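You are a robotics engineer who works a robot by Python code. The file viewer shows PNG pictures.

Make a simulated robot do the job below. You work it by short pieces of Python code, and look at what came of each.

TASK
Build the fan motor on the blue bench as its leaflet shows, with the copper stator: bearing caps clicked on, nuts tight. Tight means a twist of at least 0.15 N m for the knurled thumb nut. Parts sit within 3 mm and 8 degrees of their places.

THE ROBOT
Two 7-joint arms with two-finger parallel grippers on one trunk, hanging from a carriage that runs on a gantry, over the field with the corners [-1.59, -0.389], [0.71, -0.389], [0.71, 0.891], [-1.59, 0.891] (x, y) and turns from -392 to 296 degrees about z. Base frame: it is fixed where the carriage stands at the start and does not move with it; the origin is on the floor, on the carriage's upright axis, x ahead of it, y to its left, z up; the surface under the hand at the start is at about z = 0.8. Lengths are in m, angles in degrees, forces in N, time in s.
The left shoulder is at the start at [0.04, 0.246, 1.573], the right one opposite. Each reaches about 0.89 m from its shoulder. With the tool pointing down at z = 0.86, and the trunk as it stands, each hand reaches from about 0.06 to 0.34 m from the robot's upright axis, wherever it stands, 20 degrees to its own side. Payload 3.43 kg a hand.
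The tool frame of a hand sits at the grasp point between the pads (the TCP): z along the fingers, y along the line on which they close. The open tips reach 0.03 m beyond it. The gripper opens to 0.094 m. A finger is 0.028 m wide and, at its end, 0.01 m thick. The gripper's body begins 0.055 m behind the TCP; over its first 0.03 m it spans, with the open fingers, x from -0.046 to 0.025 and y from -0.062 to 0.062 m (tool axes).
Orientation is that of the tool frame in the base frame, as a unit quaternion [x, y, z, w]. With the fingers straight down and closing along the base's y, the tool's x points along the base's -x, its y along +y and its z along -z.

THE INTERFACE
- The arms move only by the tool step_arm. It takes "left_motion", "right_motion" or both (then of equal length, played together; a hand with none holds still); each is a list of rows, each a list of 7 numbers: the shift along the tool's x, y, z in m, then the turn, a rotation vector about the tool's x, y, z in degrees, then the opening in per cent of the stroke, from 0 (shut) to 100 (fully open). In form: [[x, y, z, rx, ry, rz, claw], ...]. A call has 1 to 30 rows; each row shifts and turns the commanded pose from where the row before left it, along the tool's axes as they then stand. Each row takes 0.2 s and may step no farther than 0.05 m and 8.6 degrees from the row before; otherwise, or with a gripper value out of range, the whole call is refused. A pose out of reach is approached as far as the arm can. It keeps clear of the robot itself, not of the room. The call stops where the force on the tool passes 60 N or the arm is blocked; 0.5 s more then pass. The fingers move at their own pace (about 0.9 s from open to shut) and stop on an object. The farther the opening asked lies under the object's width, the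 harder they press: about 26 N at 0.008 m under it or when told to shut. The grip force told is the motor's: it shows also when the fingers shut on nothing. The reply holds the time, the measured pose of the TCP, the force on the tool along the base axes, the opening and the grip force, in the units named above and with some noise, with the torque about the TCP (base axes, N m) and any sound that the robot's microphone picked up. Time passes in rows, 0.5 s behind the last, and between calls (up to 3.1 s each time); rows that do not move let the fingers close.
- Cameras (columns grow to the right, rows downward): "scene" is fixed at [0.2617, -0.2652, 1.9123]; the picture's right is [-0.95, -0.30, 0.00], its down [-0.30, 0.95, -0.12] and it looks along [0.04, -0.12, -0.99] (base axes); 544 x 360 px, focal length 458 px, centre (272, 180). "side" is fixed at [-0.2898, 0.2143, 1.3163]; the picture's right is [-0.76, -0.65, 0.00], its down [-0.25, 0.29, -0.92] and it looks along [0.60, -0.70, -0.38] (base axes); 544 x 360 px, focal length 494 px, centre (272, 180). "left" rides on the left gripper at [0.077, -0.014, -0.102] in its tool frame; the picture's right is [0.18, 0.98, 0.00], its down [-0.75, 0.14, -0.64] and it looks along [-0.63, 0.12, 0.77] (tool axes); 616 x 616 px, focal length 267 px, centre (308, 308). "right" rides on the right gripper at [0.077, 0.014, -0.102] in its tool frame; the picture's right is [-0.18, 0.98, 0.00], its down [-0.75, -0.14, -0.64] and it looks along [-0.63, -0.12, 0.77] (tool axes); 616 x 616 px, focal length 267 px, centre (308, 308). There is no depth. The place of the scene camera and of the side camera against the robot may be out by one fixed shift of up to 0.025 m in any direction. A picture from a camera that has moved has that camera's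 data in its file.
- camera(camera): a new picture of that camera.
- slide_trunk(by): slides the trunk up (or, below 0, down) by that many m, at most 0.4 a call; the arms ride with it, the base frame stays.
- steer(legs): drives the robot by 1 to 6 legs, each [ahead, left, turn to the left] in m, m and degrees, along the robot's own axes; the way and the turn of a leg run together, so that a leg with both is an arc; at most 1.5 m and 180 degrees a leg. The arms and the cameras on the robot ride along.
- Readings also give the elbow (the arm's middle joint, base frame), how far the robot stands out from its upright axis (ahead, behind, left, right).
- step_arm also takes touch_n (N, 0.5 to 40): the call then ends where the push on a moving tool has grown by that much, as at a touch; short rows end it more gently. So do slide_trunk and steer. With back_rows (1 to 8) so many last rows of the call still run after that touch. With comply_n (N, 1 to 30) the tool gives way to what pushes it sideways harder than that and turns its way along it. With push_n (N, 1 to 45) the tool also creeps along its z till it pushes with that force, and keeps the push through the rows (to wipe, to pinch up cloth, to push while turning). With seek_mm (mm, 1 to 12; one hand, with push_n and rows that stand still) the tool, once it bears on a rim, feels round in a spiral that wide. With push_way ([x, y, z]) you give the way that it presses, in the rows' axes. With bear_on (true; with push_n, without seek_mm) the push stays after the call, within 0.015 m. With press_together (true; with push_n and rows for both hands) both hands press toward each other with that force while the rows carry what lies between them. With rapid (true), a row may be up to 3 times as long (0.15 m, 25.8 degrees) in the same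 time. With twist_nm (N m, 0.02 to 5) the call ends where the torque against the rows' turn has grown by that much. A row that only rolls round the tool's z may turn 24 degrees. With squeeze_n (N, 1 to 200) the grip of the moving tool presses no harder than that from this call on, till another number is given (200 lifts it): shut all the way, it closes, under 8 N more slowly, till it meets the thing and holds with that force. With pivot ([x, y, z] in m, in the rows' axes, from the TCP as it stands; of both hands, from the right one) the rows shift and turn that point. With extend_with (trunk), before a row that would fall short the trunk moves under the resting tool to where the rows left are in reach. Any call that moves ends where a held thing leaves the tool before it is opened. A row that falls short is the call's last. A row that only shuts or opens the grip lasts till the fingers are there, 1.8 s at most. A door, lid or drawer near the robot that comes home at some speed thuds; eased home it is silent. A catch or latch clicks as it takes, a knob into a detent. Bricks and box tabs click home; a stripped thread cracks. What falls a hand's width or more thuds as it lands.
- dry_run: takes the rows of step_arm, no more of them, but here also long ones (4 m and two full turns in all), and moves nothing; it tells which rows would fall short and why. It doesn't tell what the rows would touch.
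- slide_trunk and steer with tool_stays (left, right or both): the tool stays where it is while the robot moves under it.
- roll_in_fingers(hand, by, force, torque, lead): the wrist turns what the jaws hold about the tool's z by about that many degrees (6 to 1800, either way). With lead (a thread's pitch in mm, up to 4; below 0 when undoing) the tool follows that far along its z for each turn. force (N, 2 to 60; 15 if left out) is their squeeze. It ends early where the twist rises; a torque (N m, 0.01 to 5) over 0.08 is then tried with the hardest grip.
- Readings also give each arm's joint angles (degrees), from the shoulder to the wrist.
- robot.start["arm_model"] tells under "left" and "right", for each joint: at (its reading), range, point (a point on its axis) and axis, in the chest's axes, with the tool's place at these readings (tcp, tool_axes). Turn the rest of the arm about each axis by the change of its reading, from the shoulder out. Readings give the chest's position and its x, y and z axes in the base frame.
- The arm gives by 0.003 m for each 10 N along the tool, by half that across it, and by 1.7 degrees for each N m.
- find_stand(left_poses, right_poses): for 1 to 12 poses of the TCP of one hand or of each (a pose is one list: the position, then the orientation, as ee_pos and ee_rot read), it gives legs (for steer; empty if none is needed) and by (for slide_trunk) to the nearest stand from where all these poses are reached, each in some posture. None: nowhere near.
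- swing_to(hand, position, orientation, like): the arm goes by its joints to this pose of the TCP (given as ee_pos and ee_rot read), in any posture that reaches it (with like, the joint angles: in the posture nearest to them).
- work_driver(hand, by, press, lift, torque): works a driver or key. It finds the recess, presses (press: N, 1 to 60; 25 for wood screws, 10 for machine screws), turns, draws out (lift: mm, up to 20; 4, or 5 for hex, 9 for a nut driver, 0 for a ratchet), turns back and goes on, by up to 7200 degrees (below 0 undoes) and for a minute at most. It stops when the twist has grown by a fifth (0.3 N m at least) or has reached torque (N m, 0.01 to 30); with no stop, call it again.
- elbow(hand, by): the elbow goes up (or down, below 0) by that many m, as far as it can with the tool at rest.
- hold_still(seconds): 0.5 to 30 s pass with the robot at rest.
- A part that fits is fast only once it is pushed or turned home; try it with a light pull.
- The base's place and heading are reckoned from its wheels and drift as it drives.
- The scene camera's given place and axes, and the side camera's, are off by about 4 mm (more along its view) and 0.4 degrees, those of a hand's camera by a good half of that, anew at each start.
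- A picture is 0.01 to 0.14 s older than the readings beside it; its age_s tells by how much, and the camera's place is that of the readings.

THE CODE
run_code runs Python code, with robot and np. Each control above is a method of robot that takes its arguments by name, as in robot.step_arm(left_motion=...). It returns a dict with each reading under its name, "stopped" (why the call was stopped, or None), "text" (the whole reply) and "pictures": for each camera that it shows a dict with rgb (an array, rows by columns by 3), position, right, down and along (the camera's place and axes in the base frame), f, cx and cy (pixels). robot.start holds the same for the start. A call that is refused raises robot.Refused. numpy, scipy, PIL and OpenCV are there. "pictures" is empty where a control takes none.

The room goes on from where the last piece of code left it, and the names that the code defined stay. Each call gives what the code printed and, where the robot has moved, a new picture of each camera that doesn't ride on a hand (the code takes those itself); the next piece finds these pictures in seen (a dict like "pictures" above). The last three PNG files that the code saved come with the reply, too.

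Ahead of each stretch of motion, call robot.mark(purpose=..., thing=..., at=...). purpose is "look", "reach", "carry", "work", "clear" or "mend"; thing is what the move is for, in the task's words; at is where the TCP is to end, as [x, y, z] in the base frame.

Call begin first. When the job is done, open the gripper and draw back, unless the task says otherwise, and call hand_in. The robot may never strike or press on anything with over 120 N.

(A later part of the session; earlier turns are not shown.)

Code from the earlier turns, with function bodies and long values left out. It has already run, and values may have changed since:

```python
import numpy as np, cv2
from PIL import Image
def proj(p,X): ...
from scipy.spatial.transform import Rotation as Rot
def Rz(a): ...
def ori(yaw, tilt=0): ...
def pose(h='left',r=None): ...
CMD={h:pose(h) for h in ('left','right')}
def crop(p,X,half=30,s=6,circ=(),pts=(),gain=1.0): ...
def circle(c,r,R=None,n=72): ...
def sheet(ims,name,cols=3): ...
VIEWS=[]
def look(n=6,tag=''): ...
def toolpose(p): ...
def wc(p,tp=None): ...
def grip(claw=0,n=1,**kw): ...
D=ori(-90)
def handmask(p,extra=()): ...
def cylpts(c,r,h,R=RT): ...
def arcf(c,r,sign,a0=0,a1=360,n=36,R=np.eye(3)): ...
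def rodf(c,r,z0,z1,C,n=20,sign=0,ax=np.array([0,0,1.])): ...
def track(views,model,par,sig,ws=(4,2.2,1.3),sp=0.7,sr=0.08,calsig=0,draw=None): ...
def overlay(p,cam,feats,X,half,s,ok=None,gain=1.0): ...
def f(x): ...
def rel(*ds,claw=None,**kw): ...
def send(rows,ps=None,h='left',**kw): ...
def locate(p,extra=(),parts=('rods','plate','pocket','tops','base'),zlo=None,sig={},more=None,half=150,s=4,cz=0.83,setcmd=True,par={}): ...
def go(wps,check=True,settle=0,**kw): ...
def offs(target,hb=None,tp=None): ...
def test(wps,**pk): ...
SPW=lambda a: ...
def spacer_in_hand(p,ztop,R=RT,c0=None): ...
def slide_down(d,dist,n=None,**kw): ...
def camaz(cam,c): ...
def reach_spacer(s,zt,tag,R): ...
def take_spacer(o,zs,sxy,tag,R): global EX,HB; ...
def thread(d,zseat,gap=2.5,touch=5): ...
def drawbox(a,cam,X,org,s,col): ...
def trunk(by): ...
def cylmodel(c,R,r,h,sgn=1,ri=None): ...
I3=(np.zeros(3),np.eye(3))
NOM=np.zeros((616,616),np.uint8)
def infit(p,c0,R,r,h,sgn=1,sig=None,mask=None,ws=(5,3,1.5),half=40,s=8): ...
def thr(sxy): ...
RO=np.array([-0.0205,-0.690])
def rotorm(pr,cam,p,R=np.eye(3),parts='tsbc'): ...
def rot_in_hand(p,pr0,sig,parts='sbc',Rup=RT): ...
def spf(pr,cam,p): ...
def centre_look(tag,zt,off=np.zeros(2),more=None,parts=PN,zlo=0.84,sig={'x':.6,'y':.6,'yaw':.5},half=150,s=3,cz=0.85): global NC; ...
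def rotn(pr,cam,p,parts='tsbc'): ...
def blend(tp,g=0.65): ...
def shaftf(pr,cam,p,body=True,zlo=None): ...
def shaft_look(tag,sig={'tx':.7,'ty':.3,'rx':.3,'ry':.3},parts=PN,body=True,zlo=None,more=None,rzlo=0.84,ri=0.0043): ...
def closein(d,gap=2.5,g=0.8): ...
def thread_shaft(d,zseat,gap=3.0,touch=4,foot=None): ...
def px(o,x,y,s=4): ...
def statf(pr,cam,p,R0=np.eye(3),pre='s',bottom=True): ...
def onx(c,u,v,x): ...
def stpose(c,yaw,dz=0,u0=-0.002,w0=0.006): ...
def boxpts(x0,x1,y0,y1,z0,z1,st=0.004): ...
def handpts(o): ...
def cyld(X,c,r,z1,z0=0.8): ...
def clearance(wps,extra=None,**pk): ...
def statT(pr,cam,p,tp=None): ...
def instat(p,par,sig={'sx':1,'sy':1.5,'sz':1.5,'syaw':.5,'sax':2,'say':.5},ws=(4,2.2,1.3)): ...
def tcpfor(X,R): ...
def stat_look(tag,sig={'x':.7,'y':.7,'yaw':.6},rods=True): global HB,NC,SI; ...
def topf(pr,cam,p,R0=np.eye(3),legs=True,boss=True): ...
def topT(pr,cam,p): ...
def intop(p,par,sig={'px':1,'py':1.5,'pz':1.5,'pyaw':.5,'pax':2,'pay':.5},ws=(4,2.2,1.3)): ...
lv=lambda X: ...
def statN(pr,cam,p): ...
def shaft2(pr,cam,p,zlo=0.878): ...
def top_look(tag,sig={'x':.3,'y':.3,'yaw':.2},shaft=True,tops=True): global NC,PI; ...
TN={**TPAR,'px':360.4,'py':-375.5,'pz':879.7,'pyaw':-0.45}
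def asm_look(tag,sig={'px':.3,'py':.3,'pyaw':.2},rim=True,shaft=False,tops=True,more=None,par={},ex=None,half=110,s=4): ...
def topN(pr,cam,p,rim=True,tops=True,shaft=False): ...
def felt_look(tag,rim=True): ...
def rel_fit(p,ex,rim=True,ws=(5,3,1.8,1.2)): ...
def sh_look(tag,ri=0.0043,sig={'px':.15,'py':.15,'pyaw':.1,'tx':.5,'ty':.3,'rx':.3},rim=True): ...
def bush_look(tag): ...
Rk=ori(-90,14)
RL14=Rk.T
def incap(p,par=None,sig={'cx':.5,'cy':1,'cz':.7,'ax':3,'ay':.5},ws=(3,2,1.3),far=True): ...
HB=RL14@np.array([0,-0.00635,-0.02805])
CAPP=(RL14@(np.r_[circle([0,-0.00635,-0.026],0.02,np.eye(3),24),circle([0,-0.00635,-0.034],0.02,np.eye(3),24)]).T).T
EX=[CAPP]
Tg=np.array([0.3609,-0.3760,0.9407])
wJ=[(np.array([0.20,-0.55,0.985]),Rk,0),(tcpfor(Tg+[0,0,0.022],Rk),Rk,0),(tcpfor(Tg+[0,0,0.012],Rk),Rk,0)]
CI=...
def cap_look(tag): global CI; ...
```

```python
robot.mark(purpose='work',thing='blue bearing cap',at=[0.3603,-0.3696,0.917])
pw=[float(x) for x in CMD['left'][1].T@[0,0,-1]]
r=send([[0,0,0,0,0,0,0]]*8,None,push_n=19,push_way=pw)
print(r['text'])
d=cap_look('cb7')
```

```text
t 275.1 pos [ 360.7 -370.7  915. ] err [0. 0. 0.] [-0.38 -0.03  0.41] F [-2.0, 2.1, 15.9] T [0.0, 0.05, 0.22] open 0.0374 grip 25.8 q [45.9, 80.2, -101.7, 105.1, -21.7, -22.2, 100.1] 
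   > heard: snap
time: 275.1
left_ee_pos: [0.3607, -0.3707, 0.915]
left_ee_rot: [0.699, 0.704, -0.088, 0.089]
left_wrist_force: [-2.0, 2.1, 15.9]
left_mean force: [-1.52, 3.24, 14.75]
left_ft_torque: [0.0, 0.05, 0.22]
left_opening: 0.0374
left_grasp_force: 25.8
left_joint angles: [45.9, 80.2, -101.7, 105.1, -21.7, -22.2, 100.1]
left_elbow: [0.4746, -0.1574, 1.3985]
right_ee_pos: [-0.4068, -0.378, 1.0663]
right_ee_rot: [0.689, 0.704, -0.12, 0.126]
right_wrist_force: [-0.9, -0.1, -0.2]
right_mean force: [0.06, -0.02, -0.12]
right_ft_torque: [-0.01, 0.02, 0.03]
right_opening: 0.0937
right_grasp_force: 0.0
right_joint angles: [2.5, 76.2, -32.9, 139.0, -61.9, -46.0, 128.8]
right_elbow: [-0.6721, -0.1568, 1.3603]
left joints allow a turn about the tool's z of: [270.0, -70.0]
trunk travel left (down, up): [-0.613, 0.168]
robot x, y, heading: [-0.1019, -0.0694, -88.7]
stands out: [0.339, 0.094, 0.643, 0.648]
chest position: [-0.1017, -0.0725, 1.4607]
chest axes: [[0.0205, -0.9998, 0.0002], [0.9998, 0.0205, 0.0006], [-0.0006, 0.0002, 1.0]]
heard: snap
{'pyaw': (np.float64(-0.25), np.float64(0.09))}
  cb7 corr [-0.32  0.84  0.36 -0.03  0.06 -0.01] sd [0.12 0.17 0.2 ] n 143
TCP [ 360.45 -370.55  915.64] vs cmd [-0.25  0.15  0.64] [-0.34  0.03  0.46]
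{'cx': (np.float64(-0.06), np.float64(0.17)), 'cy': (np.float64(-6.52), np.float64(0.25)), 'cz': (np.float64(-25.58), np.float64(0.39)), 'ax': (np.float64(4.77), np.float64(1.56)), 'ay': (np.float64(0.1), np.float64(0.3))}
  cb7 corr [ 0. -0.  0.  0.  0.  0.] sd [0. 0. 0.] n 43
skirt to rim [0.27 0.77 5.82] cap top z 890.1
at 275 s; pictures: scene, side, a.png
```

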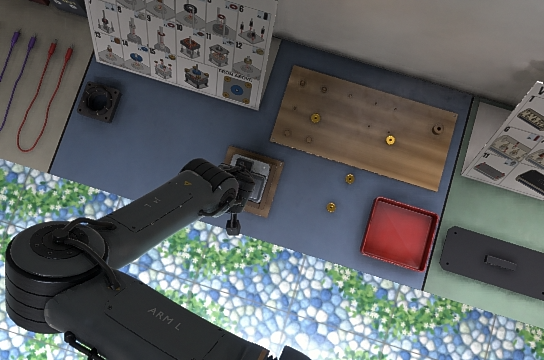

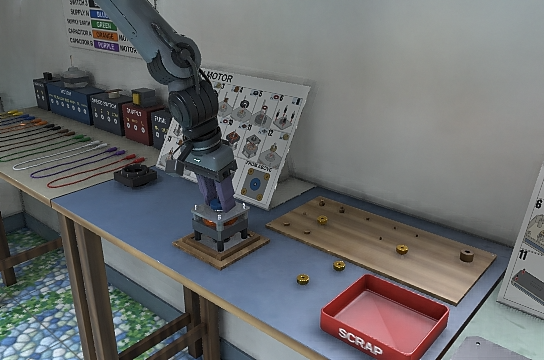

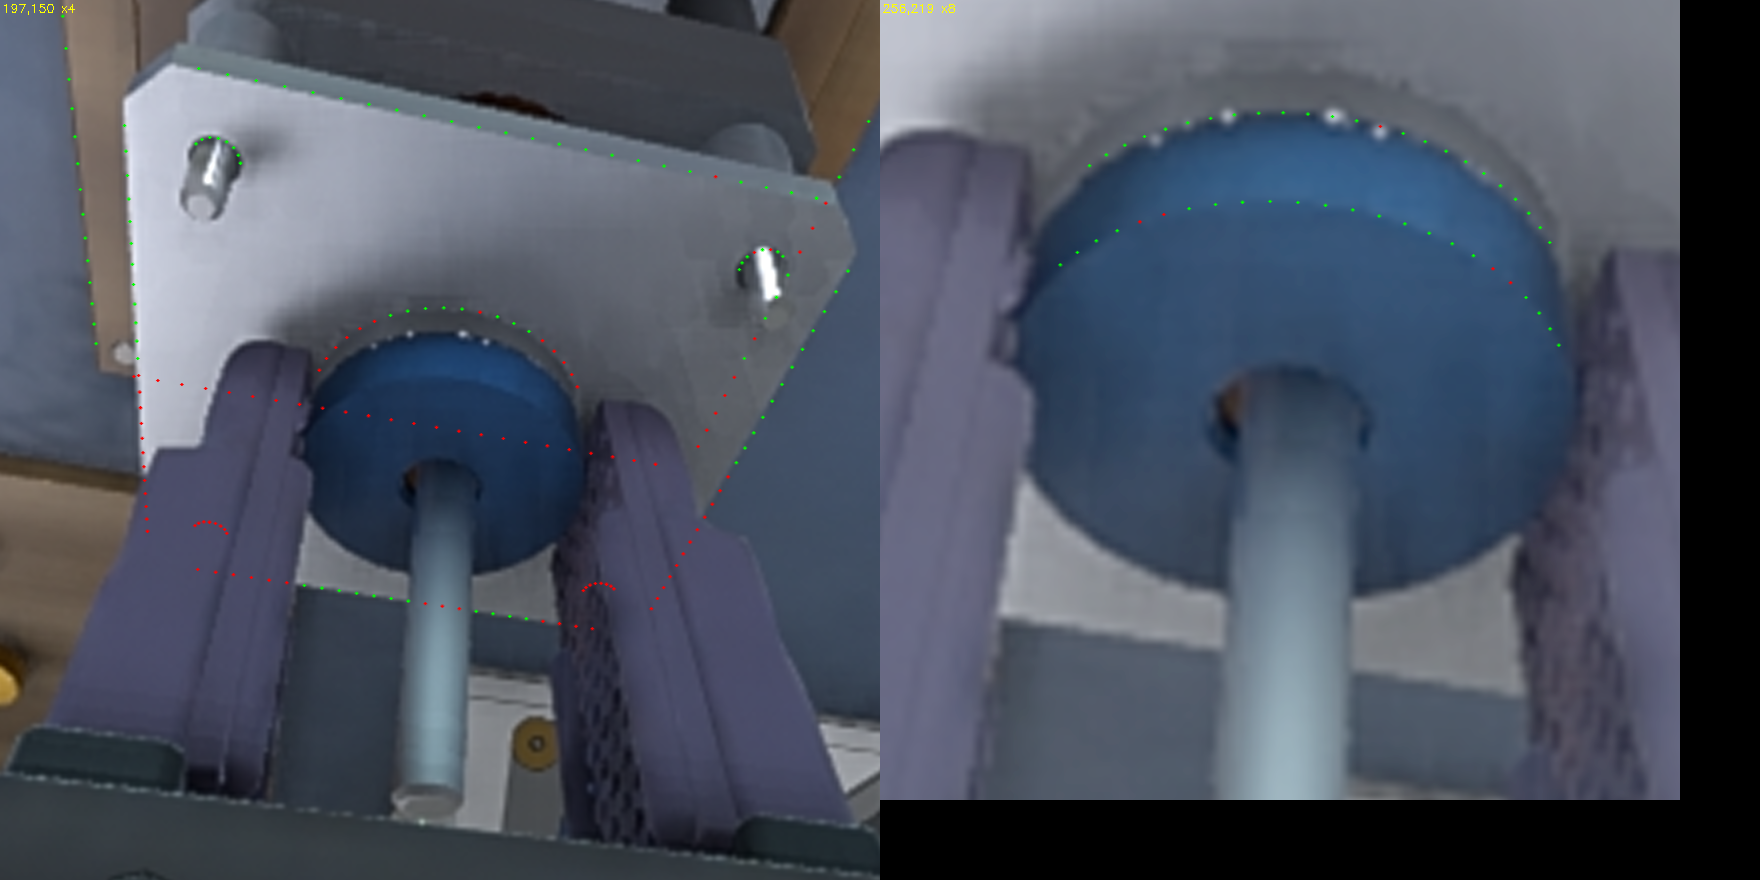

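```python
robot.mark(purpose='clear',thing='blue bearing cap',at=[0.3605,-0.36,0.99])
r=grip(54)
cam,tp=asm_look('cb8',sig={'pyaw':.1},rim=False,more=lambda pr,cam,q:topN(pr,cam,q)[5:6])
Pk=np.array([TN['px'],TN['py'],0.888])
Pk[:2]/=1e3
def capfit(p,cam,c0):
    def m(pr,cam,q):
        R=Rot.from_rotvec(np.radians([pr['ax'],pr['ay'],0])).as_matrix();c=np.array([pr['cx'],pr['cy'],pr['cz']])/1e3;a=camaz(cam,c)
        return [arcf(c,0.0195,0,a-75,a+75,24,R),arcf(c-R[:,2]*0.0077,0.0195,0,a-70,a+70,24,R),arcf(c,0.0195,0,a+105,a+160,12,R),arcf(c,0.0195,0,a+200,a+255,12,R)]
    pr,cs=track([(p,handmask(p),p['tp'])],m,{'cx':c0[0]*1e3,'cy':c0[1]*1e3,'cz':c0[2]*1e3,'ax':0,'ay':0},{'cx':.5,'cy':.4,'cz':2,'ax':3,'ay':3},ws=(3,2,1.3),sp=0.01,sr=0.001)
    return overlay(p,cs[0][0],m(pr,cs[0][0],p),c0,50,8,track.E[0][2],gain=1.3)
im=capfit(VIEWS[-1],cam,Pk+[0,0,0.004])
NUT={1:np.array([0.249,-0.569,0.819]),2:np.array([0.062,-0.571,0.819]),3:np.array([0.128,-0.453,0.811]),4:np.array([0.151,-0.374,0.811])}
ims=[]
for k,X in NUT.items():
    L=[]
    for i,q in enumerate(VIEWS):
        c=wc(q,q.get('tp'));uv=proj(c,X);dist=np.linalg.norm(X-c['position'])
        if (c['along']@(X-c['position']))>0 and 30<uv[0]<586 and 30<uv[1]<586 and handmask(q,[cylpts([0,0,0.05],0.012,0.03)])[int(uv[1])-12:int(uv[1])+12:4,int(uv[0])-12:int(uv[0])+12:4].max()==0: L.append((round(dist,3),i,q['tag']))
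    L.sort();print(k,L[:8])
    for dist,i,t in L[:8:2]: ims.append(crop(wc(VIEWS[i],VIEWS[i].get('tp')),X-[0,0,0.004],36,6,gain=1.2))
sheet(ims,'b.png',4);Image.fromarray(im).save('a.png')
```

```text
t 276.2 pos [ 360.1 -371.7  915.2] err [-0.4 -1.2 -0.4] [-0.3   0.05  0.4 ] F [-0.1, -0.1, -0.3] T [0.0, 0.0, 0.01] open 0.0511 grip 0.0 q [45.9, 80.3, -101.5, 105.1, -21.9, -22.3, 100.1] 
{'pyaw': (np.float64(-0.21), np.float64(0.09))}
  cb8 corr [-0.28  0.25 -0.24 -0.03  0.06 -0.02] sd [0.16 0.14 0.2 ] n 141
TCP [ 359.83 -370.57  915.7 ] vs cmd [-0.62 -0.03  0.06] [-0.33  0.06  0.46]
{'cx': (np.float64(360.04), np.float64(0.14)), 'cy': (np.float64(-375.99), np.float64(0.33)), 'cz': (np.float64(892.51), np.float64(0.39)), 'ax': (np.float64(-0.21), np.float64(0.81)), 'ay': (np.float64(0.34), np.float64(0.71))}
  cb8 corr [ 0.  0. -0.  0. -0.  0.] sd [0.01 0.01 0.01] n 66
1 [(np.float64(0.213), 16, 'b2'), (np.float64(0.213), 17, 'b3'), (np.float64(0.222), 15, 'b1'), (np.float64(0.239), 40, 's1b'), (np.float64(0.239), 41, 's1c'), (np.float64(0.239), 77, 'v1'), (np.float64(0.265), 53, 's3bh'), (np.float64(0.3), 39, 's1a')]
2 [(np.float64(0.121), 84, 'x2'), (np.float64(0.121), 85, 'x3'), (np.float64(0.134), 83, 'x1'), (np.float64(0.181), 47, 's2b'), (np.float64(0.273), 68, 'r1'), (np.float64(0.297), 71, 'r4'), (np.float64(0.311), 67, 'r0'), (np.float64(0.423), 0, 'L1')]
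3 [(np.float64(0.131), 78, 'v2'), (np.float64(0.131), 79, 'v3'), (np.float64(0.137), 40, 's1b'), (np.float64(0.138), 41, 's1c'), (np.float64(0.151), 77, 'v1'), (np.float64(0.232), 39, 's1a'), (np.float64(0.334), 1, 'L2'), (np.float64(0.342), 110, 'f5')]
4 [(np.float64(0.15), 40, 's1b'), (np.float64(0.151), 41, 's1c'), (np.float64(0.19), 116, 'bb2'), (np.float64(0.199), 115, 'bb1'), (np.float64(0.241), 39, 's1a'), (np.float64(0.329), 88, 'x6'), (np.float64(0.334), 1, 'L2'), (np.float64(0.335), 125, 'cb4')]
at 276 s; pictures: scene, side, b.png, a.png
```

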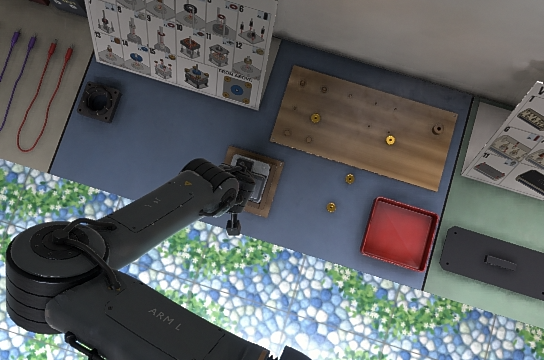

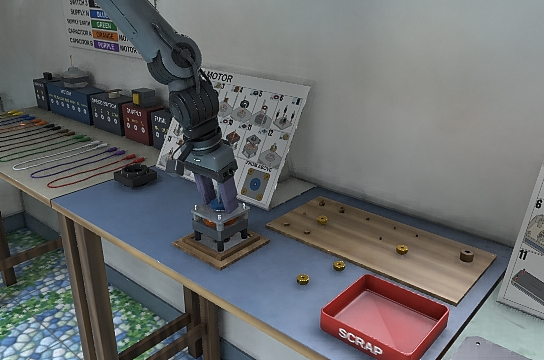

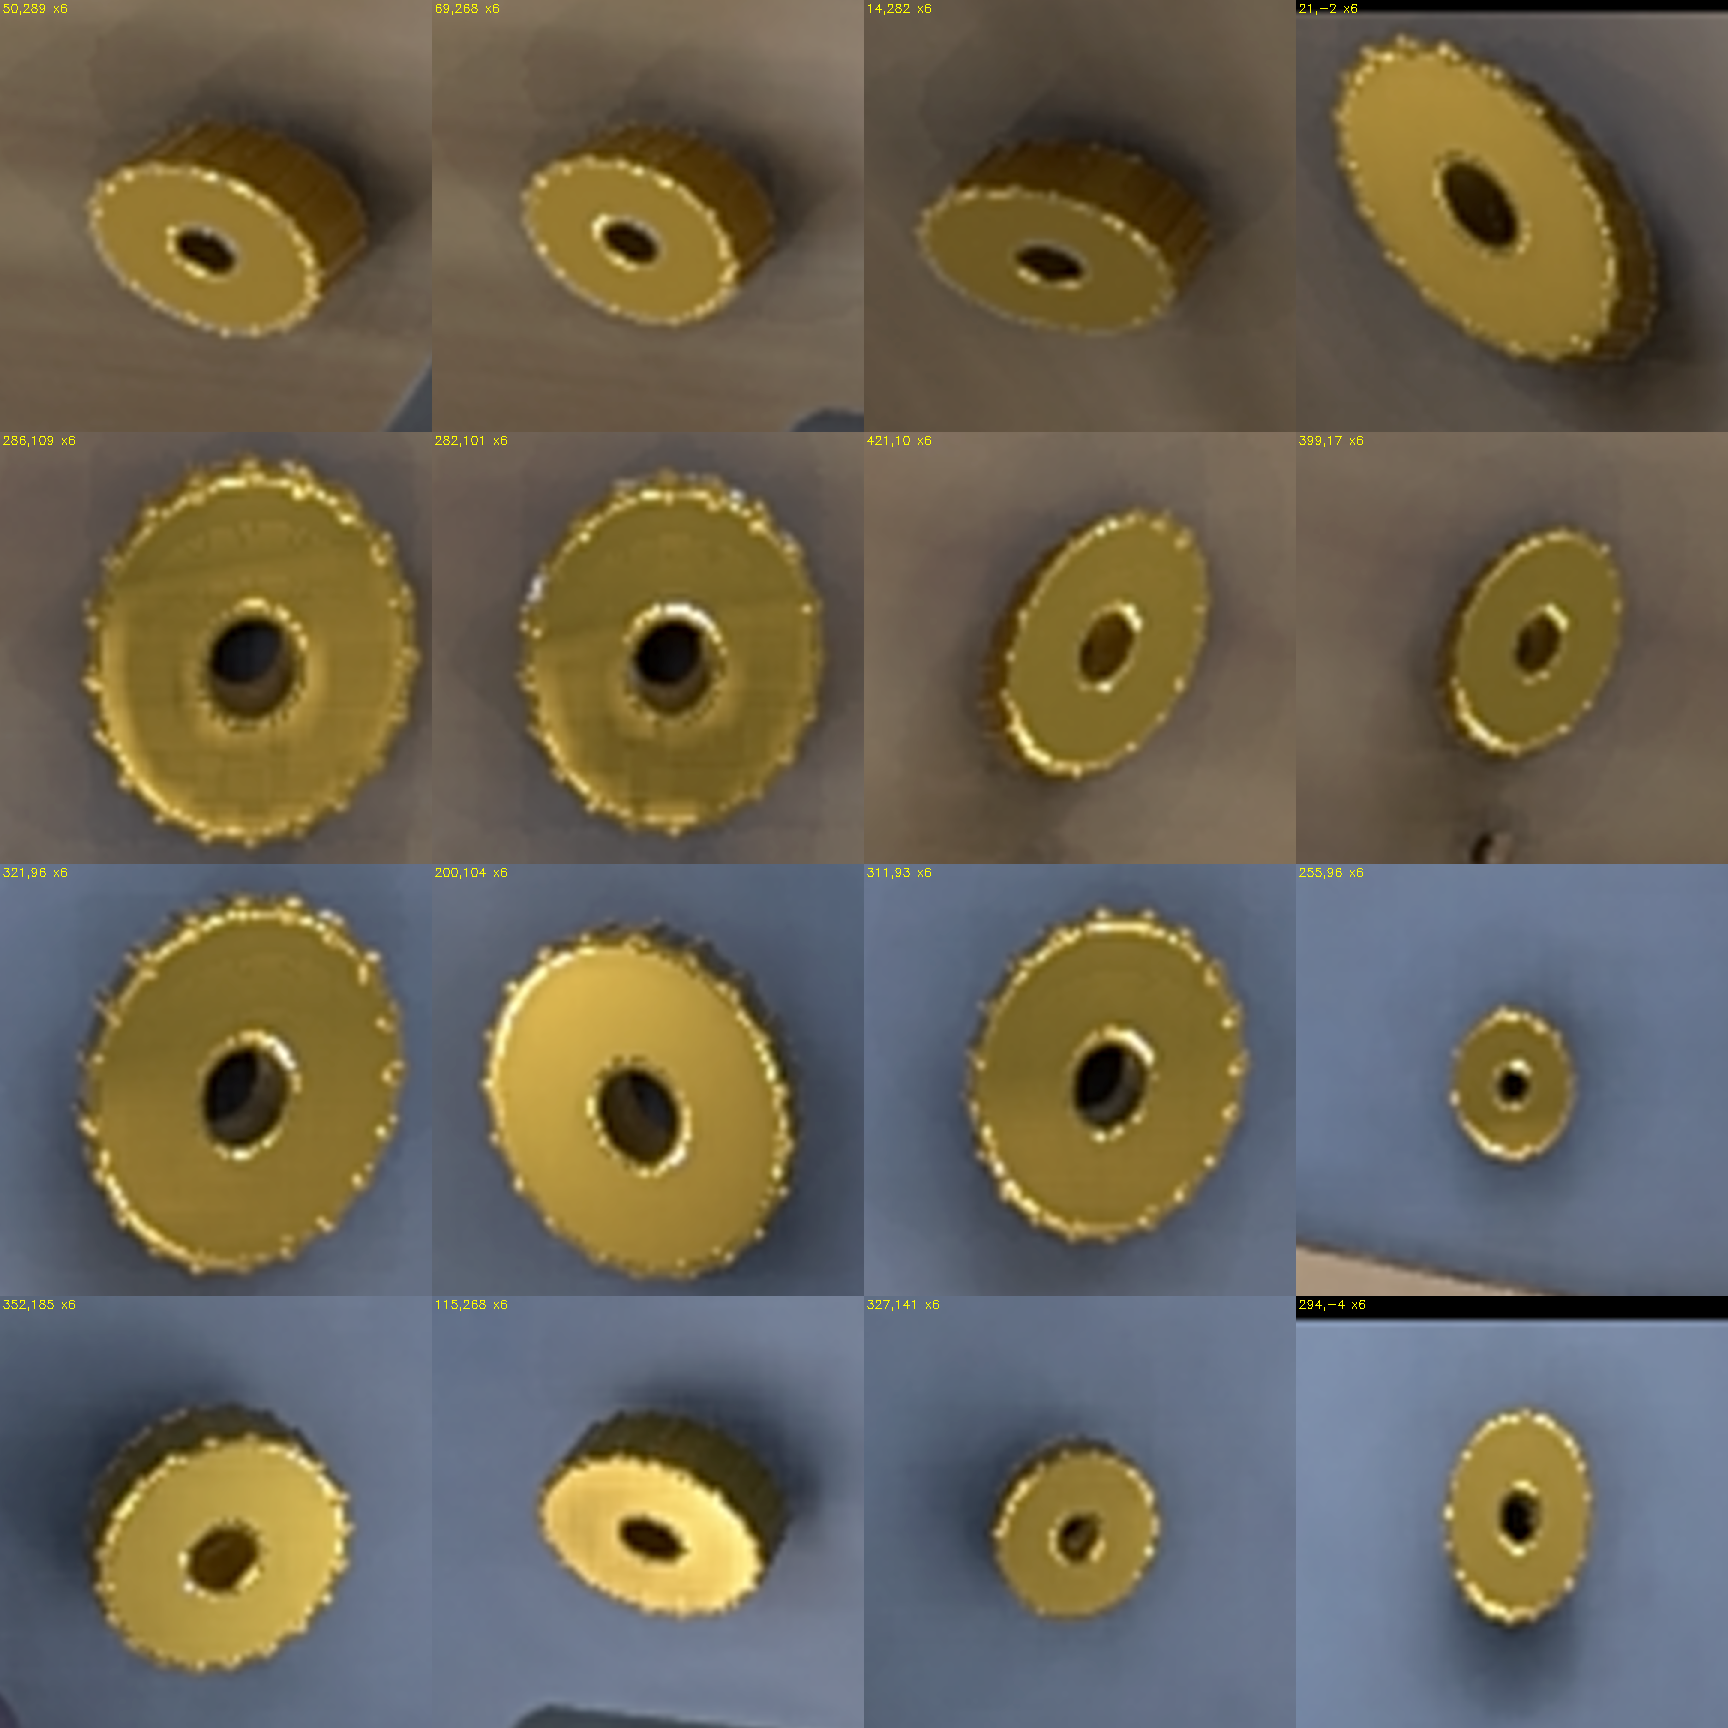

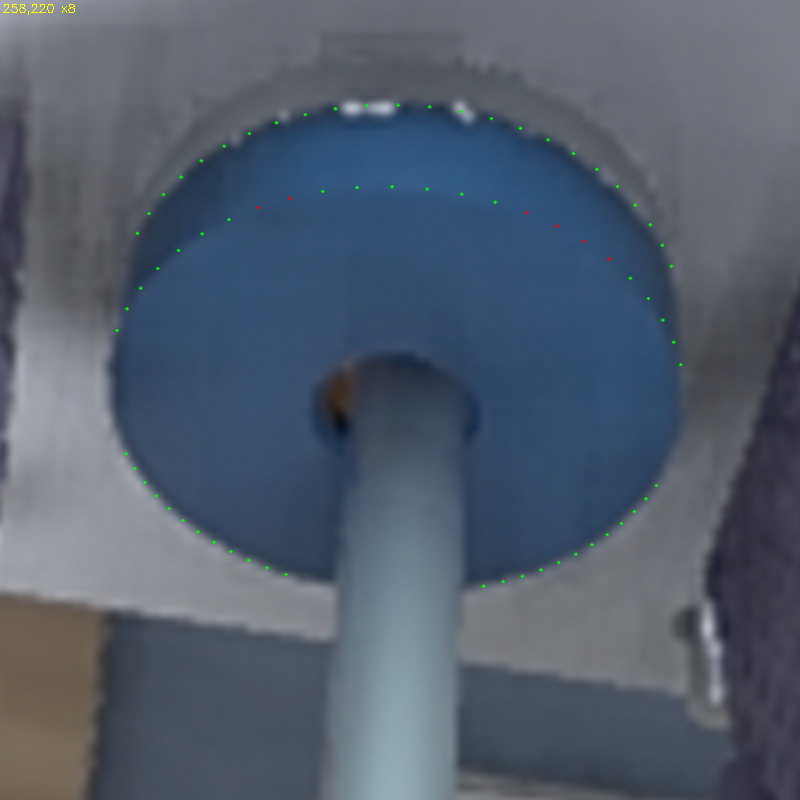

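```python
def nutf(pr,cam,p,R0=np.eye(3),bottom=True):
    R=R0@Rot.from_rotvec(np.radians([pr.get('nax',0),pr.get('nay',0),0])).as_matrix();c=R0@np.array([pr['nx'],pr['ny'],pr['nz']])/1e3
    C=R.T@(cam['position']-c);a=np.degrees(np.arctan2(C[1],C[0]));slant=np.hypot(*C[:2])/C[2]
    fe=[arcf(c,pr['nr']/1e3,0,a+95,a+265,24,R),arcf(c-R[:,2]*0.0003,pr['nri']/1e3,1,a-80,a+80,12,R)]
    if slant>0.5:
        fe+=[arcf(c,pr['nr']/1e3,0,a-70,a+70,20,R)]
        if bottom: fe+=[arcf(c-R[:,2]*pr['nh']/1e3,pr['nr']/1e3,0,a-70,a+70,20,R)]
    return fe
NV={1:(16,15,40,77,53),2:(84,83,47,68,71),3:(78,40,77,39),4:(40,116,115,39,88)};ims=[];NPAR={}
for k in NV:
    X=NUT[k]*1e3;vs=[(VIEWS[i],np.zeros((616,616),np.uint8),VIEWS[i].get('tp') or toolpose(VIEWS[i])) for i in NV[k]]
    pr,cs=track(vs,nutf,{'nx':X[0],'ny':X[1],'nz':X[2],'nr':11,'nri':3,'nh':8},{'nx':2,'ny':2,'nz':2,'nr':.5,'nri':.5,'nh':2},ws=(4,2.5,1.5),sp=0.6,sr=0.06)
    NPAR[k]=pr
    ims+=[overlay(v[0],c[0],nutf(pr,c[0],v[0]),NUT[k]-[0,0,0.004],36,6,e[2],gain=1.3) for v,c,e in list(zip(vs,cs,track.E))[:4]]
sheet(ims,'a.png',4)
```

```text
{'nx': (np.float64(249.91), np.float64(0.33)), 'ny': (np.float64(-568.25), np.float64(0.42)), 'nz': (np.float64(820.05), np.float64(0.44)), 'nr': (np.float64(11.07), np.float64(0.07)), 'nri': (np.float64(2.51), np.float64(0.11)), 'nh': (np.float64(7.38), np.float64(0.28))}
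  b2 corr [-0.78  0.32  0.17  0.    0.01 -0.02] sd [0.47 0.46 0.44] n 61
  b1 corr [ 0.22 -0.33  0.13  0.    0.    0.01] sd [0.46 0.45 0.45] n 71
  s1b corr [-0.38  0.02 -0.55  0.02  0.01 -0.01] sd [0.49 0.45 0.43] n 62
  v1 corr [-0.19 -0.34  0.16 -0.   -0.   -0.01] sd [0.49 0.44 0.45] n 73
  s3bh corr [ 1.04  0.26 -0.01  0.01 -0.02  0.03] sd [0.36 0.43 0.53] n 66
{'nx': (np.float64(63.56), np.float64(0.39)), 'ny': (np.float64(-570.76), np.float64(0.29)), 'nz': (np.float64(818.89), np.float64(0.84)), 'nr': (np.float64(10.55), np.float64(0.1)), 'nri': (np.float64(2.65), np.float64(0.1)), 'nh': (np.float64(7.48), np.float64(0.45))}
  x2 corr [-0.43 -0.17  0.01 -0.    0.    0.  ] sd [0.35 0.32 0.55] n 33
  x1 corr [ 0.19 -0.1   0.03 -0.   -0.   -0.  ] sd [0.36 0.31 0.56] n 33
  s2b corr [-0.1   0.18 -0.15  0.    0.    0.  ] sd [0.5  0.34 0.53] n 75
  r1 corr [ 0.39  0.14  0.16  0.01 -0.01 -0.01] sd [0.39 0.37 0.56] n 36
  r4 corr [-0.2  -0.07 -0.05 -0.    0.01  0.  ] sd [0.39 0.37 0.57] n 36
{'nx': (np.float64(129.61), np.float64(0.43)), 'ny': (np.float64(-453.1), np.float64(0.37)), 'nz': (np.float64(810.72), np.float64(1.68)), 'nr': (np.float64(10.42), np.float64(0.16)), 'nri': (np.float64(2.86), np.float64(0.12)), 'nh': (np.float64(8.0), np.float64(2.0))}
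  v2 corr [ 0.26  0.04  0.03  0.   -0.   -0.  ] sd [0.34 0.32 0.55] n 35
  s1b corr [-0.25 -0.05 -0.11  0.    0.   -0.  ] sd [0.33 0.36 0.55] n 32
  v1 corr [-0.   -0.53  0.18 -0.   -0.   -0.  ] sd [0.33 0.32 0.57] n 36
  s1a corr [-0.14  0.55 -0.08  0.01  0.   -0.01] sd [0.35 0.35 0.59] n 36
{'nx': (np.float64(152.9), np.float64(0.31)), 'ny': (np.float64(-374.39), np.float64(0.32)), 'nz': (np.float64(811.01), np.float64(0.47)), 'nr': (np.float64(10.28), np.float64(0.06)), 'nri': (np.float64(2.58), np.float64(0.11)), 'nh': (np.float64(7.64), np.float64(0.23))}
  s1b corr [-0.36 -0.1  -0.2  -0.    0.    0.  ] sd [0.39 0.4  0.53] n 70
  bb2 corr [ 0.34 -0.27  0.2  -0.    0.    0.01] sd [0.37 0.45 0.47] n 76
  bb1 corr [-0.4  -0.06  0.25 -0.    0.01 -0.  ] sd [0.37 0.44 0.48] n 76
  s1a corr [-0.06  0.26  0.05  0.01  0.   -0.  ] sd [0.38 0.39 0.58] n 36
  x6 corr [ 0.31  0.2  -0.3   0.01 -0.02 -0.01] sd [0.46 0.38 0.52] n 74
at 276 s; pictures: a.png
```

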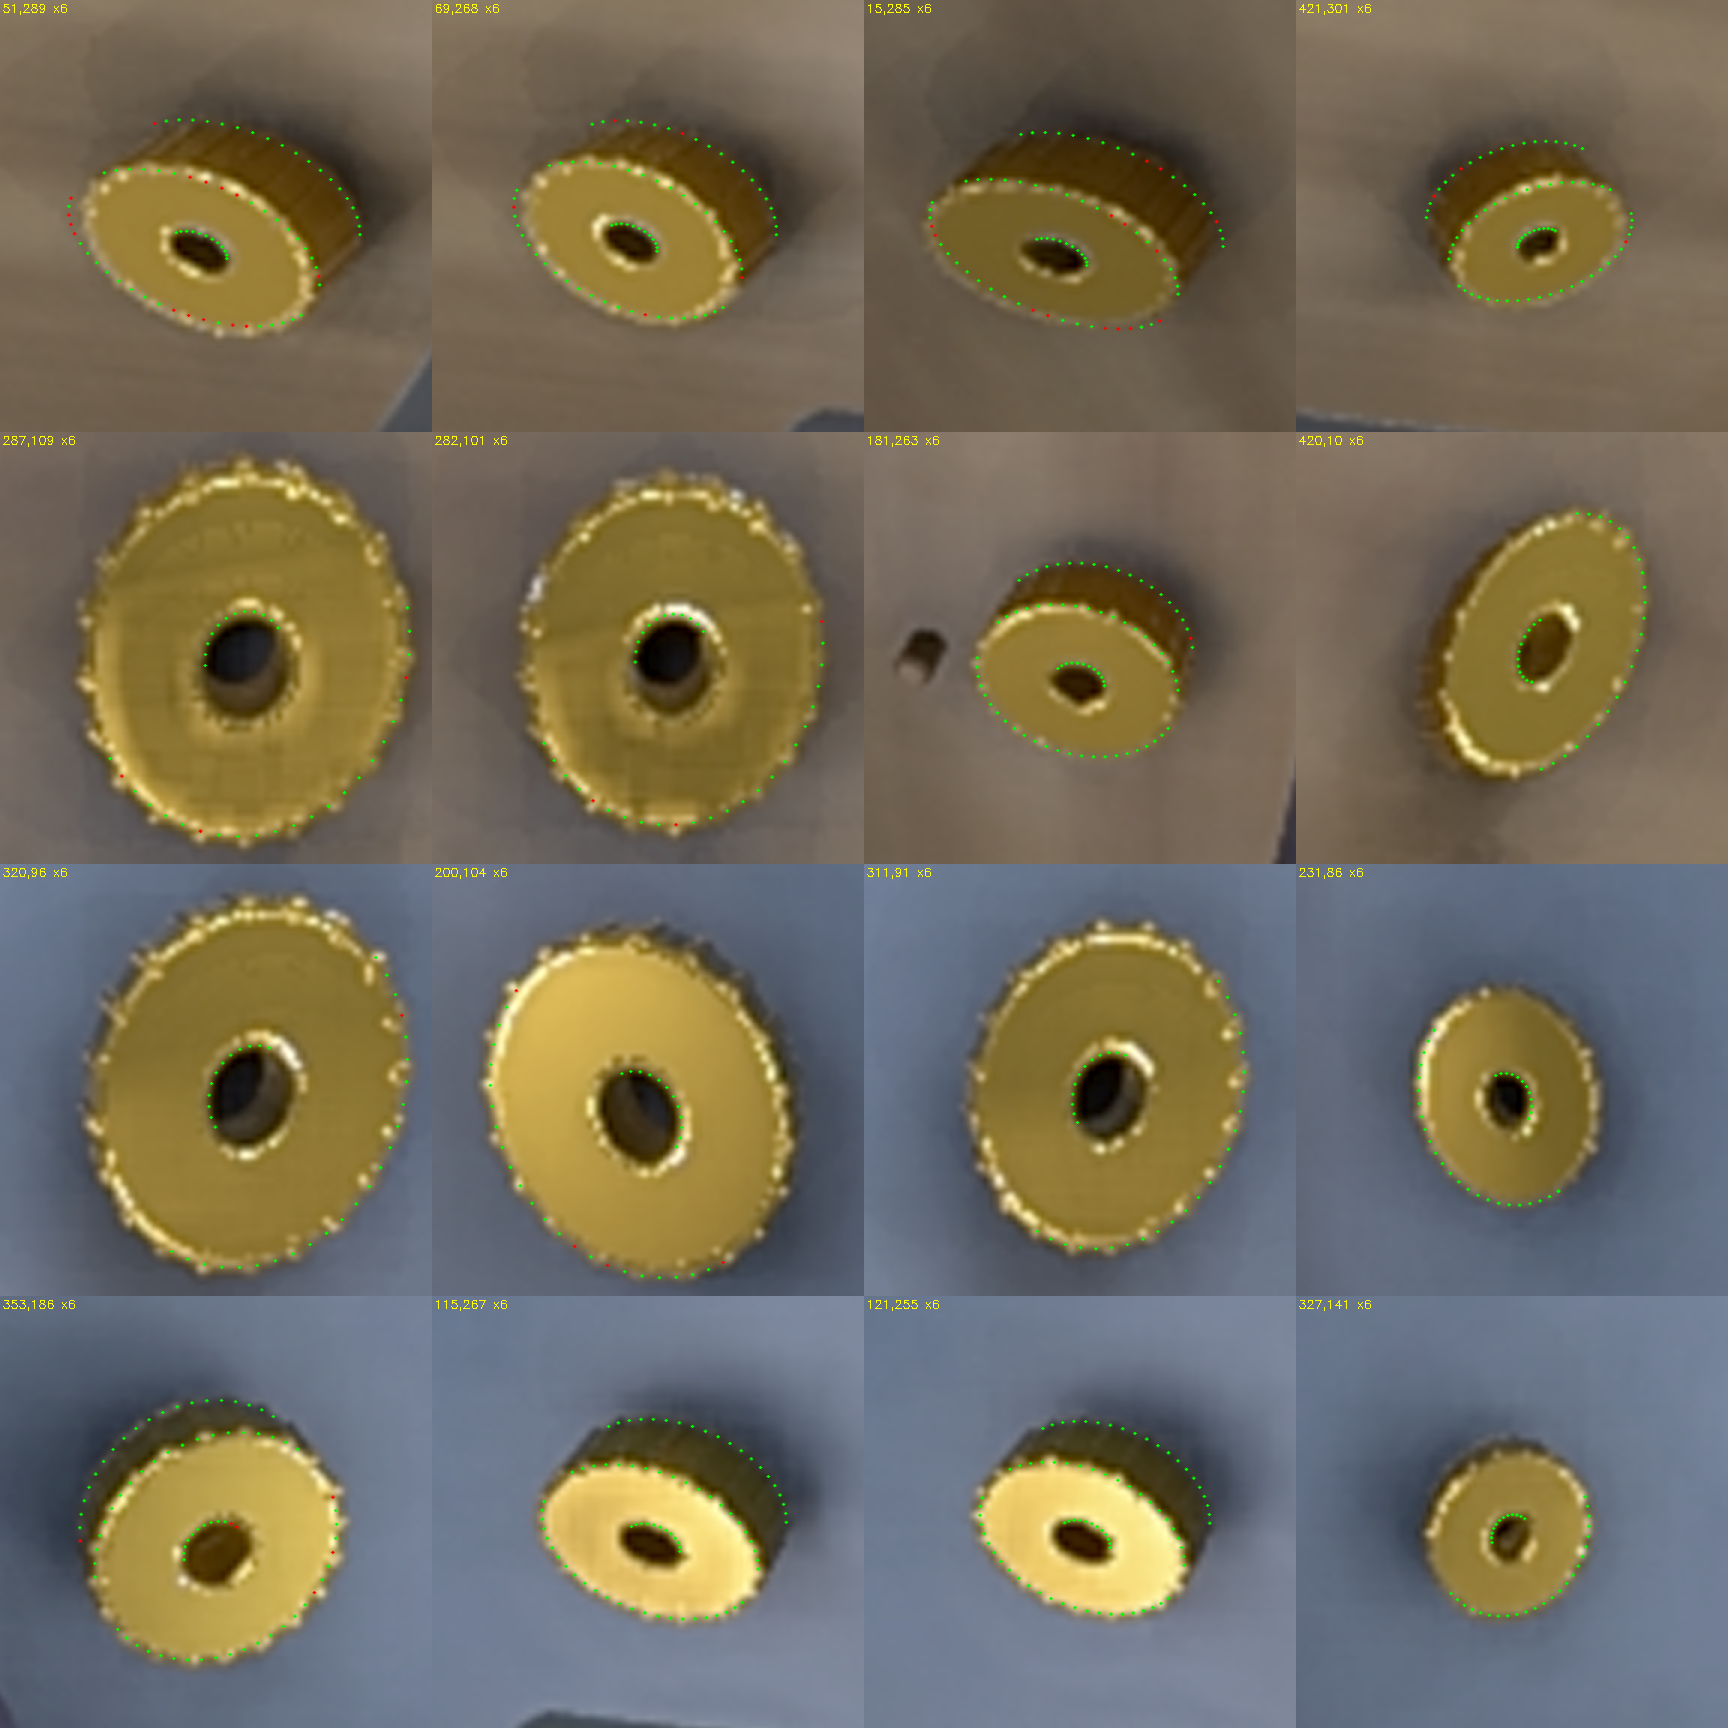

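```python
for k in NUT: NUT[k]=np.array([NPAR[k]['nx']/1e3,NPAR[k]['ny']/1e3,NUT[k][2]])
NUT[1][:2]=[0.2495,-0.5687]
N0={'nr':10.4,'nri':2.65,'nh':7.6}
pc,Rc_=CMD['left'];Pn4=NUT[4]+[0,0,0.023]
wK=[(pc+[0,0.006,0.028],Rc_,54),(pc+[-0.005,0.055,0.04],ori(-90,10),50),(np.array([0.22,-0.335,0.93]),D,40),(Pn4+[0,0,0.045],D,38),(Pn4+[0,0,0.022],D,38)]
clearance(wK,rad=0.02)
def nut_hover(k,tag):
    p=look(tag=tag);tp=toolpose(p);X=NUT[k]*1e3
    pr,cs=track([(p,handmask(p),tp)],nutf,{**N0,'nx':X[0],'ny':X[1],'nz':X[2]},{'nx':2,'ny':2},ws=(5,3,1.5),sp=0.01,sr=0.001)
    d=np.array([pr['nx'],pr['ny'],pr['nz']+23])-tp[0]*1e3;e=(tp[0]-CMD['left'][0])*1e3;print('to go',np.round(d,2),'err',np.round(e,2))
    CMD['left']=(tp[0],CMD['left'][1])
    sheet([p['rgb'],overlay(p,cs[0][0],nutf(pr,cs[0][0],p),NUT[k],50,6,track.E[0][2],gain=1.3)],'a.png',2);return d,e
if test(wK,rad=0.02):
    robot.mark(purpose='reach',thing='knurled thumb nut',at=[float(x) for x in Pn4])
    r=go(wK,rad=0.02)
    d,e=nut_hover(4,'n4a')
```

```text
[[ 19  17  25  34  43  68  87 109 131 141]
 [ 17  18  32  27  25  47  76 100 111 112]
 [ 89 107 119 114 107 100  82  61  40  26]]
10 every row is in reach
t 279.2 pos [ 151.  -374.3  849.1] err [-1.9  0.1 -6.9] [-0.08  0.08 -0.  ] F [0.2, -0.1, -0.2] T [0.02, -0.03, -0.01] open 0.0354 grip 0.1 q [45.9, 46.9, -99.3, 96.3, -48.2, -32.7, 128.0] 
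{'nx': (np.float64(152.05), np.float64(0.13)), 'ny': (np.float64(-374.53), np.float64(0.1))}
  n4a corr [ 0.  0.  0.  0. -0.  0.] sd [0.01 0.01 0.01] n 76
to go [  0.72  -0.03 -15.35] err [-1.57 -0.11 -6.65]
at 279 s; pictures: scene, side, a.png
```

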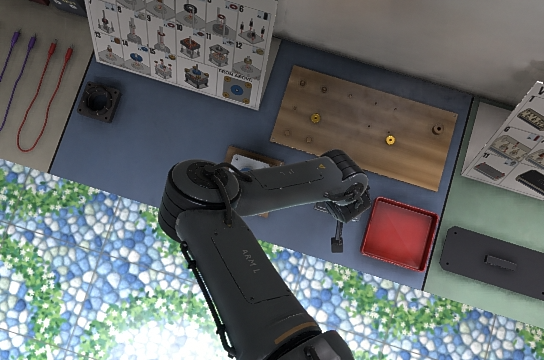

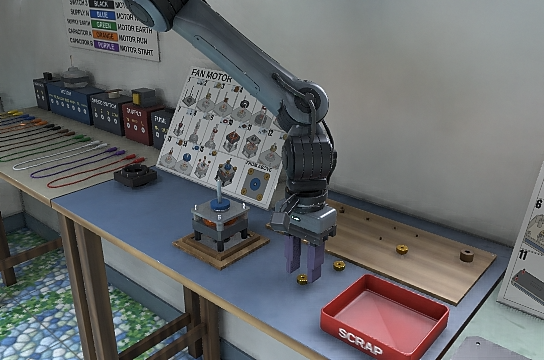

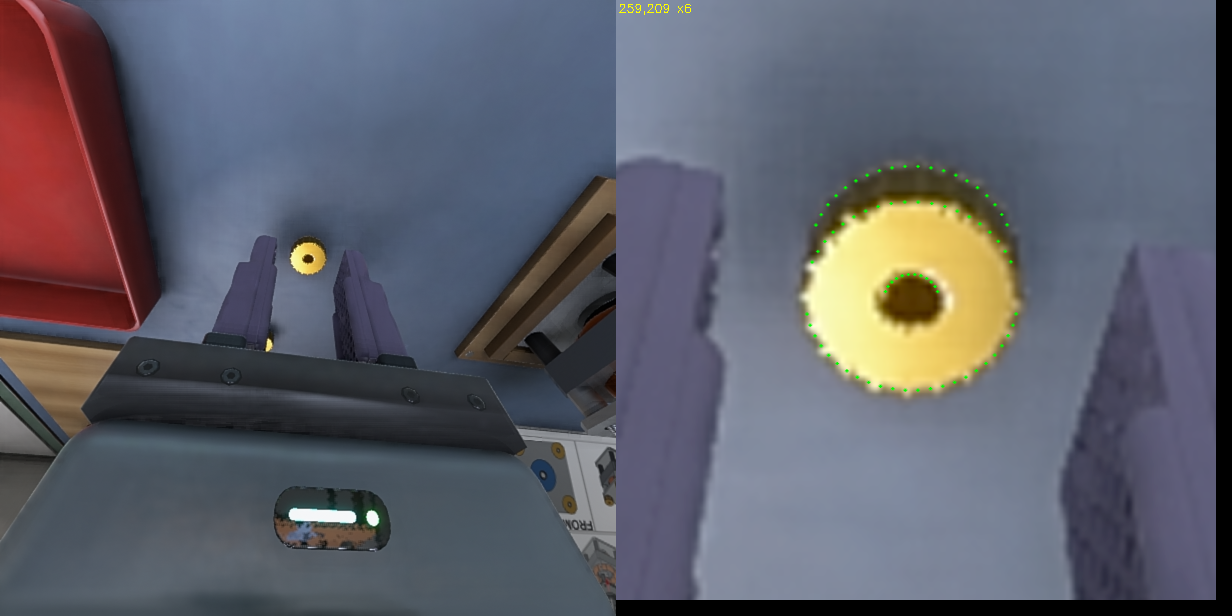

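```python
def innut(p,par,sig={'nx':.5,'ny':1,'nz':.4},ws=(3,2,1.3)):
    RD=D.T;m=lambda pr,cam,q:nutf(pr,cam,q,R0=RD)
    pr,cs=track([(p,NOM,I3)],m,par,sig,ws=ws,sp=1e-4,sr=1e-5)
    innut.im=overlay(p,cs[0][0],m(pr,cs[0][0],p),RD@np.array([pr['nx'],pr['ny'],pr['nz']-3])/1e3,36,10,track.E[0][2],gain=1.1);return pr
def nut_down(k,d,e,tag):
    global NI,HB,EX
    v=d+0.4*e
    r=rel((v[0]*.6,v[1]*.6,v[2]*.42),(v[0]*.4,v[1]*.4,v[2]*.38),(0,0,v[2]*.2),claw=[37,35,33])
    d,e=nut_hover(k,tag+'b')
    if abs(d[1])>0.8 or abs(d[0])>2.5 or abs(d[2])>2.2:
        print('correcting');r=rel(tuple(d*0.75));d,e=nut_hover(k,tag+'c')
    r=grip(0,squeeze_n=200)
    p=look(tag=tag+'d');NI=innut(p,{**N0,'nx':0,'ny':d[1],'nz':d[2]-23})
    HB=D.T@np.array([NI['nx'],NI['ny'],NI['nz']-11])/1e3;EX=[cylpts(D.T@np.array([NI['nx'],NI['ny'],NI['nz']])/1e3,0.0112,0.009)]
    sheet([p['rgb'],innut.im],'a.png',2);print('HB',HB*1e3)
nut_down(4,d,e,'n4')
```

```text
t 280.3 pos [ 151.9 -374.4  830.5] err [ 0.5  0.2 -0.8] [-0.08  0.08 -0.16] F [0.1, -0.1, 0.4] T [0.01, -0.06, -0.01] open 0.0313 grip 0.0 q [44.5, 45.5, -99.6, 92.8, -45.5, -31.9, 125.6] 
{'nx': (np.float64(152.04), np.float64(0.14)), 'ny': (np.float64(-374.7), np.float64(0.1))}
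  n4b corr [ 0.  0.  0.  0. -0. -0.] sd [0.01 0.01 0.01] n 75
to go [-0.31  0.07  3.44] err [ 0.92 -0.2  -0.78]
correcting
t 280.9 pos [ 153.6 -374.1  833.5] err [1.5 0.6 0.4] [-0.08  0.08 -0.  ] F [0.2, 0.8, 0.6] T [0.02, -0.02, 0.02] open 0.0313 grip 0.0 q [44.6, 45.7, -99.5, 93.3, -45.8, -32.1, 125.9] 
{'nx': (np.float64(153.25), np.float64(0.13)), 'ny': (np.float64(-374.35), np.float64(0.1))}
  n4c corr [-0. -0.  0.  0.  0. -0.] sd [0.01 0.01 0.01] n 72
to go [-0.22 -0.06  0.56] err [1.35 0.43 0.31]
t 281.6 pos [ 153.6 -374.2  833.5] err [0.1 0.1 0.1] [-0.08  0.08 -0.  ] F [0.1, 0.1, 0.4] T [-0.01, 0.0, 0.01] open 0.0194 grip 26.3 q [44.6, 45.7, -99.5, 93.3, -45.8, -32.1, 125.9] 
{'nx': (np.float64(-0.05), np.float64(0.15)), 'ny': (np.float64(-0.11), np.float64(0.24)), 'nz': (np.float64(-22.62), np.float64(0.37))}
  n4d corr [ 0.  0. -0. -0.  0. -0.] sd [0. 0. 0.] n 70
HB [-0.1126251  -0.05355844 33.61726861]
at 282 s; pictures: scene, side, a.png
```

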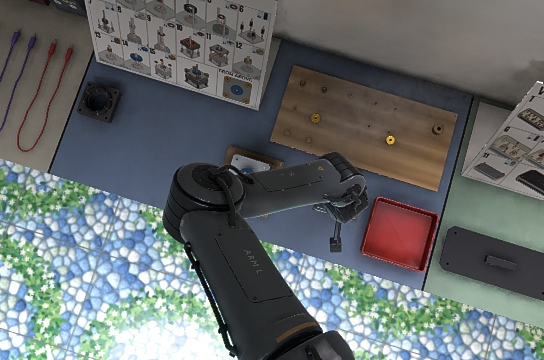

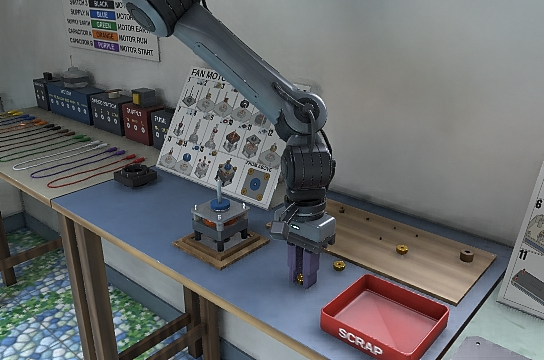

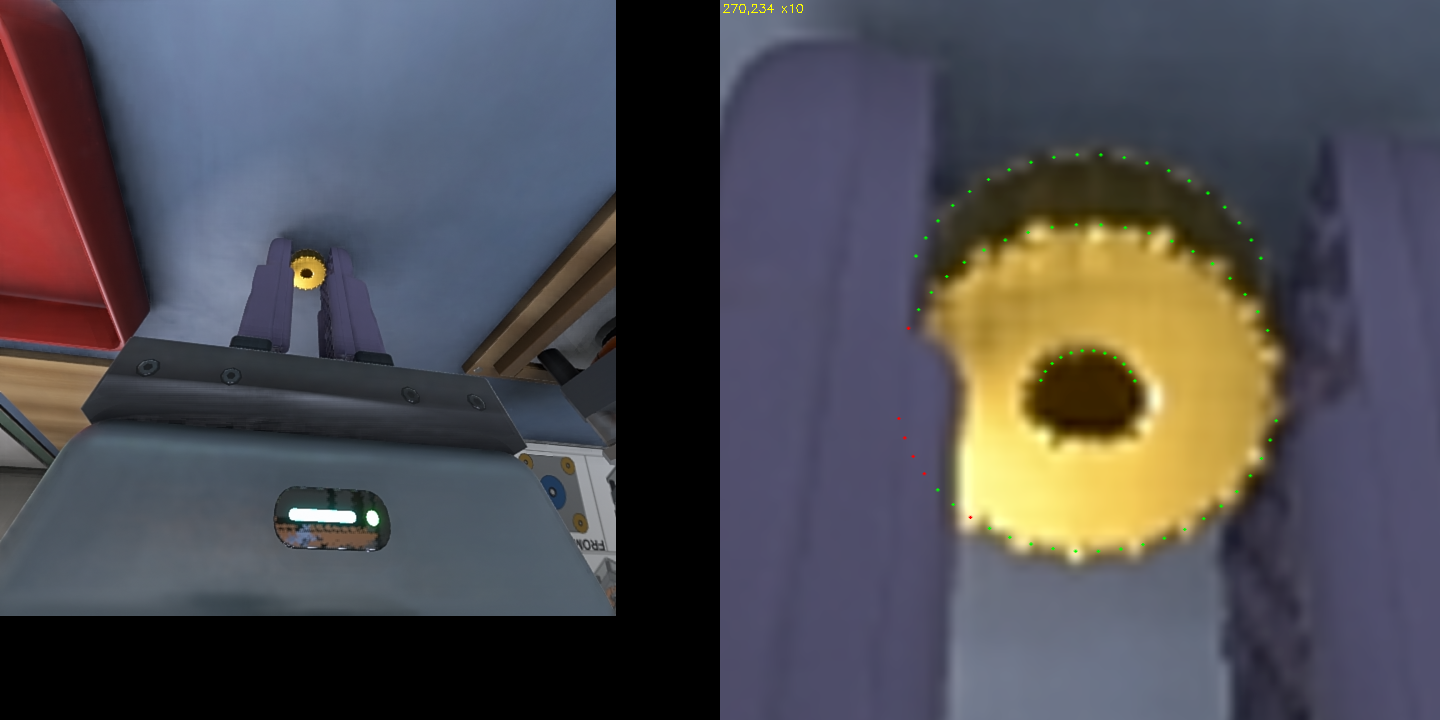

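```python
TN.update(px=360.3,py=-375.85,pyaw=-0.25)
def RODT(sx,sy): return np.array([TN['px'],TN['py'],0])/1e3+Rz(TN['pyaw'])@np.array([sx*0.033,sy*0.033,0.8896])
DONE=[]
def rod_look(tag,sxy,sig={'px':.5,'py':.5,'pyaw':.3,'ox':.4,'oy':.4},top=True):
    global RO
    def more(pr,cam,q):
        c=np.array([pr['px'],pr['py'],0])/1e3;a=camaz(cam,c);R=Rz(pr['pyaw'])
        fe=[arcf(c+[0,0,0.8924],0.0195,0,a+100,a+160,10),arcf(c+[0,0,0.8924],0.0195,0,a+200,a+260,10),arcf(c+[0,0,0.8847],0.0195,0,a-70,a+70,16)]
        for s in ((1,1),(-1,1),(1,-1),(-1,-1)):
            if s in DONE: continue
            b=c+R@np.array([s[0]*0.033,s[1]*0.033,0.8797]);a=camaz(cam,b)
            if s!=sxy or top: fe.append(arcf(b,0.00275,1,a-80,a+80,n=8))
            b=b+np.array([pr['ox'],pr['oy'],0])/1e3
            if s!=sxy or top: fe+=rodf(b,0.0023,0.882,0.888,cam['position'],6)
            if s!=sxy or top: fe.append(arcf(b+[0,0,0.0099],0.00155,0,n=8))
        return fe
    ex=list(EX);p0=pose('left')
    for s in DONE: ex.append((cylpts(RODT(*s)+[0,0,0.002],0.0115,0.011,np.eye(3))-p0[0])@p0[1])
    cam,tp=asm_look(tag,sig=sig,rim=False,tops=False,more=more,par=RO,ex=ex,half=150,s=3)
    RO={k:locate.pr[k] for k in RO}
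    T_=RODT(*sxy)+np.array([RO['ox'],RO['oy'],0])/1e3;d=offs(T_);cb=tp[0]+tp[1]@HB
    sheet([locate.im,crop(cam,T_,40,11,[(T_,0.00155),(cb,0.0025)],gain=1.1)],'a.png',2);return d
RO={'ox':0.0,'oy':0.2}
T_=RODT(1,1);pc=CMD['left'][0]
wL=[(pc+[0.003,0.002,0.05],D,0),(np.array([0.27,-0.335,0.945]),D,0),(tcpfor(T_+[0,0.003,0.024],D),D,0),(tcpfor(T_+[0,0,0.013],D),D,0)]
clearance([(w[0],w[1],21) for w in wL],extra=cylpts(HB,0.006,0.003),rad=0.025)
if test(wL,rad=0.025):
    robot.mark(purpose='carry',thing='knurled thumb nut',at=[float(x) for x in tcpfor(T_,D)])
    r=go(wL,rad=0.025)
    d=rod_look('n4e',(1,1));NI=innut(VIEWS[-1],NI,{'nx':.2,'ny':.3,'nz':.2})
```

```text
[[140 131 104  79  65  44  20  18  16  14]
 [109 109  98  76  52  30  20  20  20  10]
 [  3  26  54  72  89 103 109 110 110 100]]
10 every row is in reach
t 284.1 pos [ 393.6 -340.2  934.2] err [ 0.1  2.7 -2. ] [-0.08  0.08 -0.16] F [0.8, -0.6, 0.2] T [-0.01, 0.0, 0.01] open 0.0194 grip 25.9 q [47.6, 81.7, -95.1, 101.8, -44.1, -14.1, 103.2] 
{'px': (np.float64(360.07), np.float64(0.21)), 'py': (np.float64(-375.08), np.float64(0.19)), 'pyaw': (np.float64(-0.48), np.float64(0.14)), 'ox': (np.float64(0.42), np.float64(0.15)), 'oy': (np.float64(0.35), np.float64(0.21))}
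  n4e corr [-0.04  1.09  0.42  0.02  0.01  0.01] sd [0.22 0.18 0.28] n 181
TCP [ 393.49 -339.47  935.13] vs cmd [-0.01  3.42 -1.09] [ 0.    0.14 -0.04]
to go [  0.42  -2.43 -11.91]
{'nx': (np.float64(-0.04), np.float64(0.12)), 'ny': (np.float64(-0.14), np.float64(0.15)), 'nz': (np.float64(-22.59), np.float64(0.19))}
  n4e corr [ 0. -0.  0.  0.  0.  0.] sd [0. 0. 0.] n 63
at 284 s; pictures: scene, side, a.png
```

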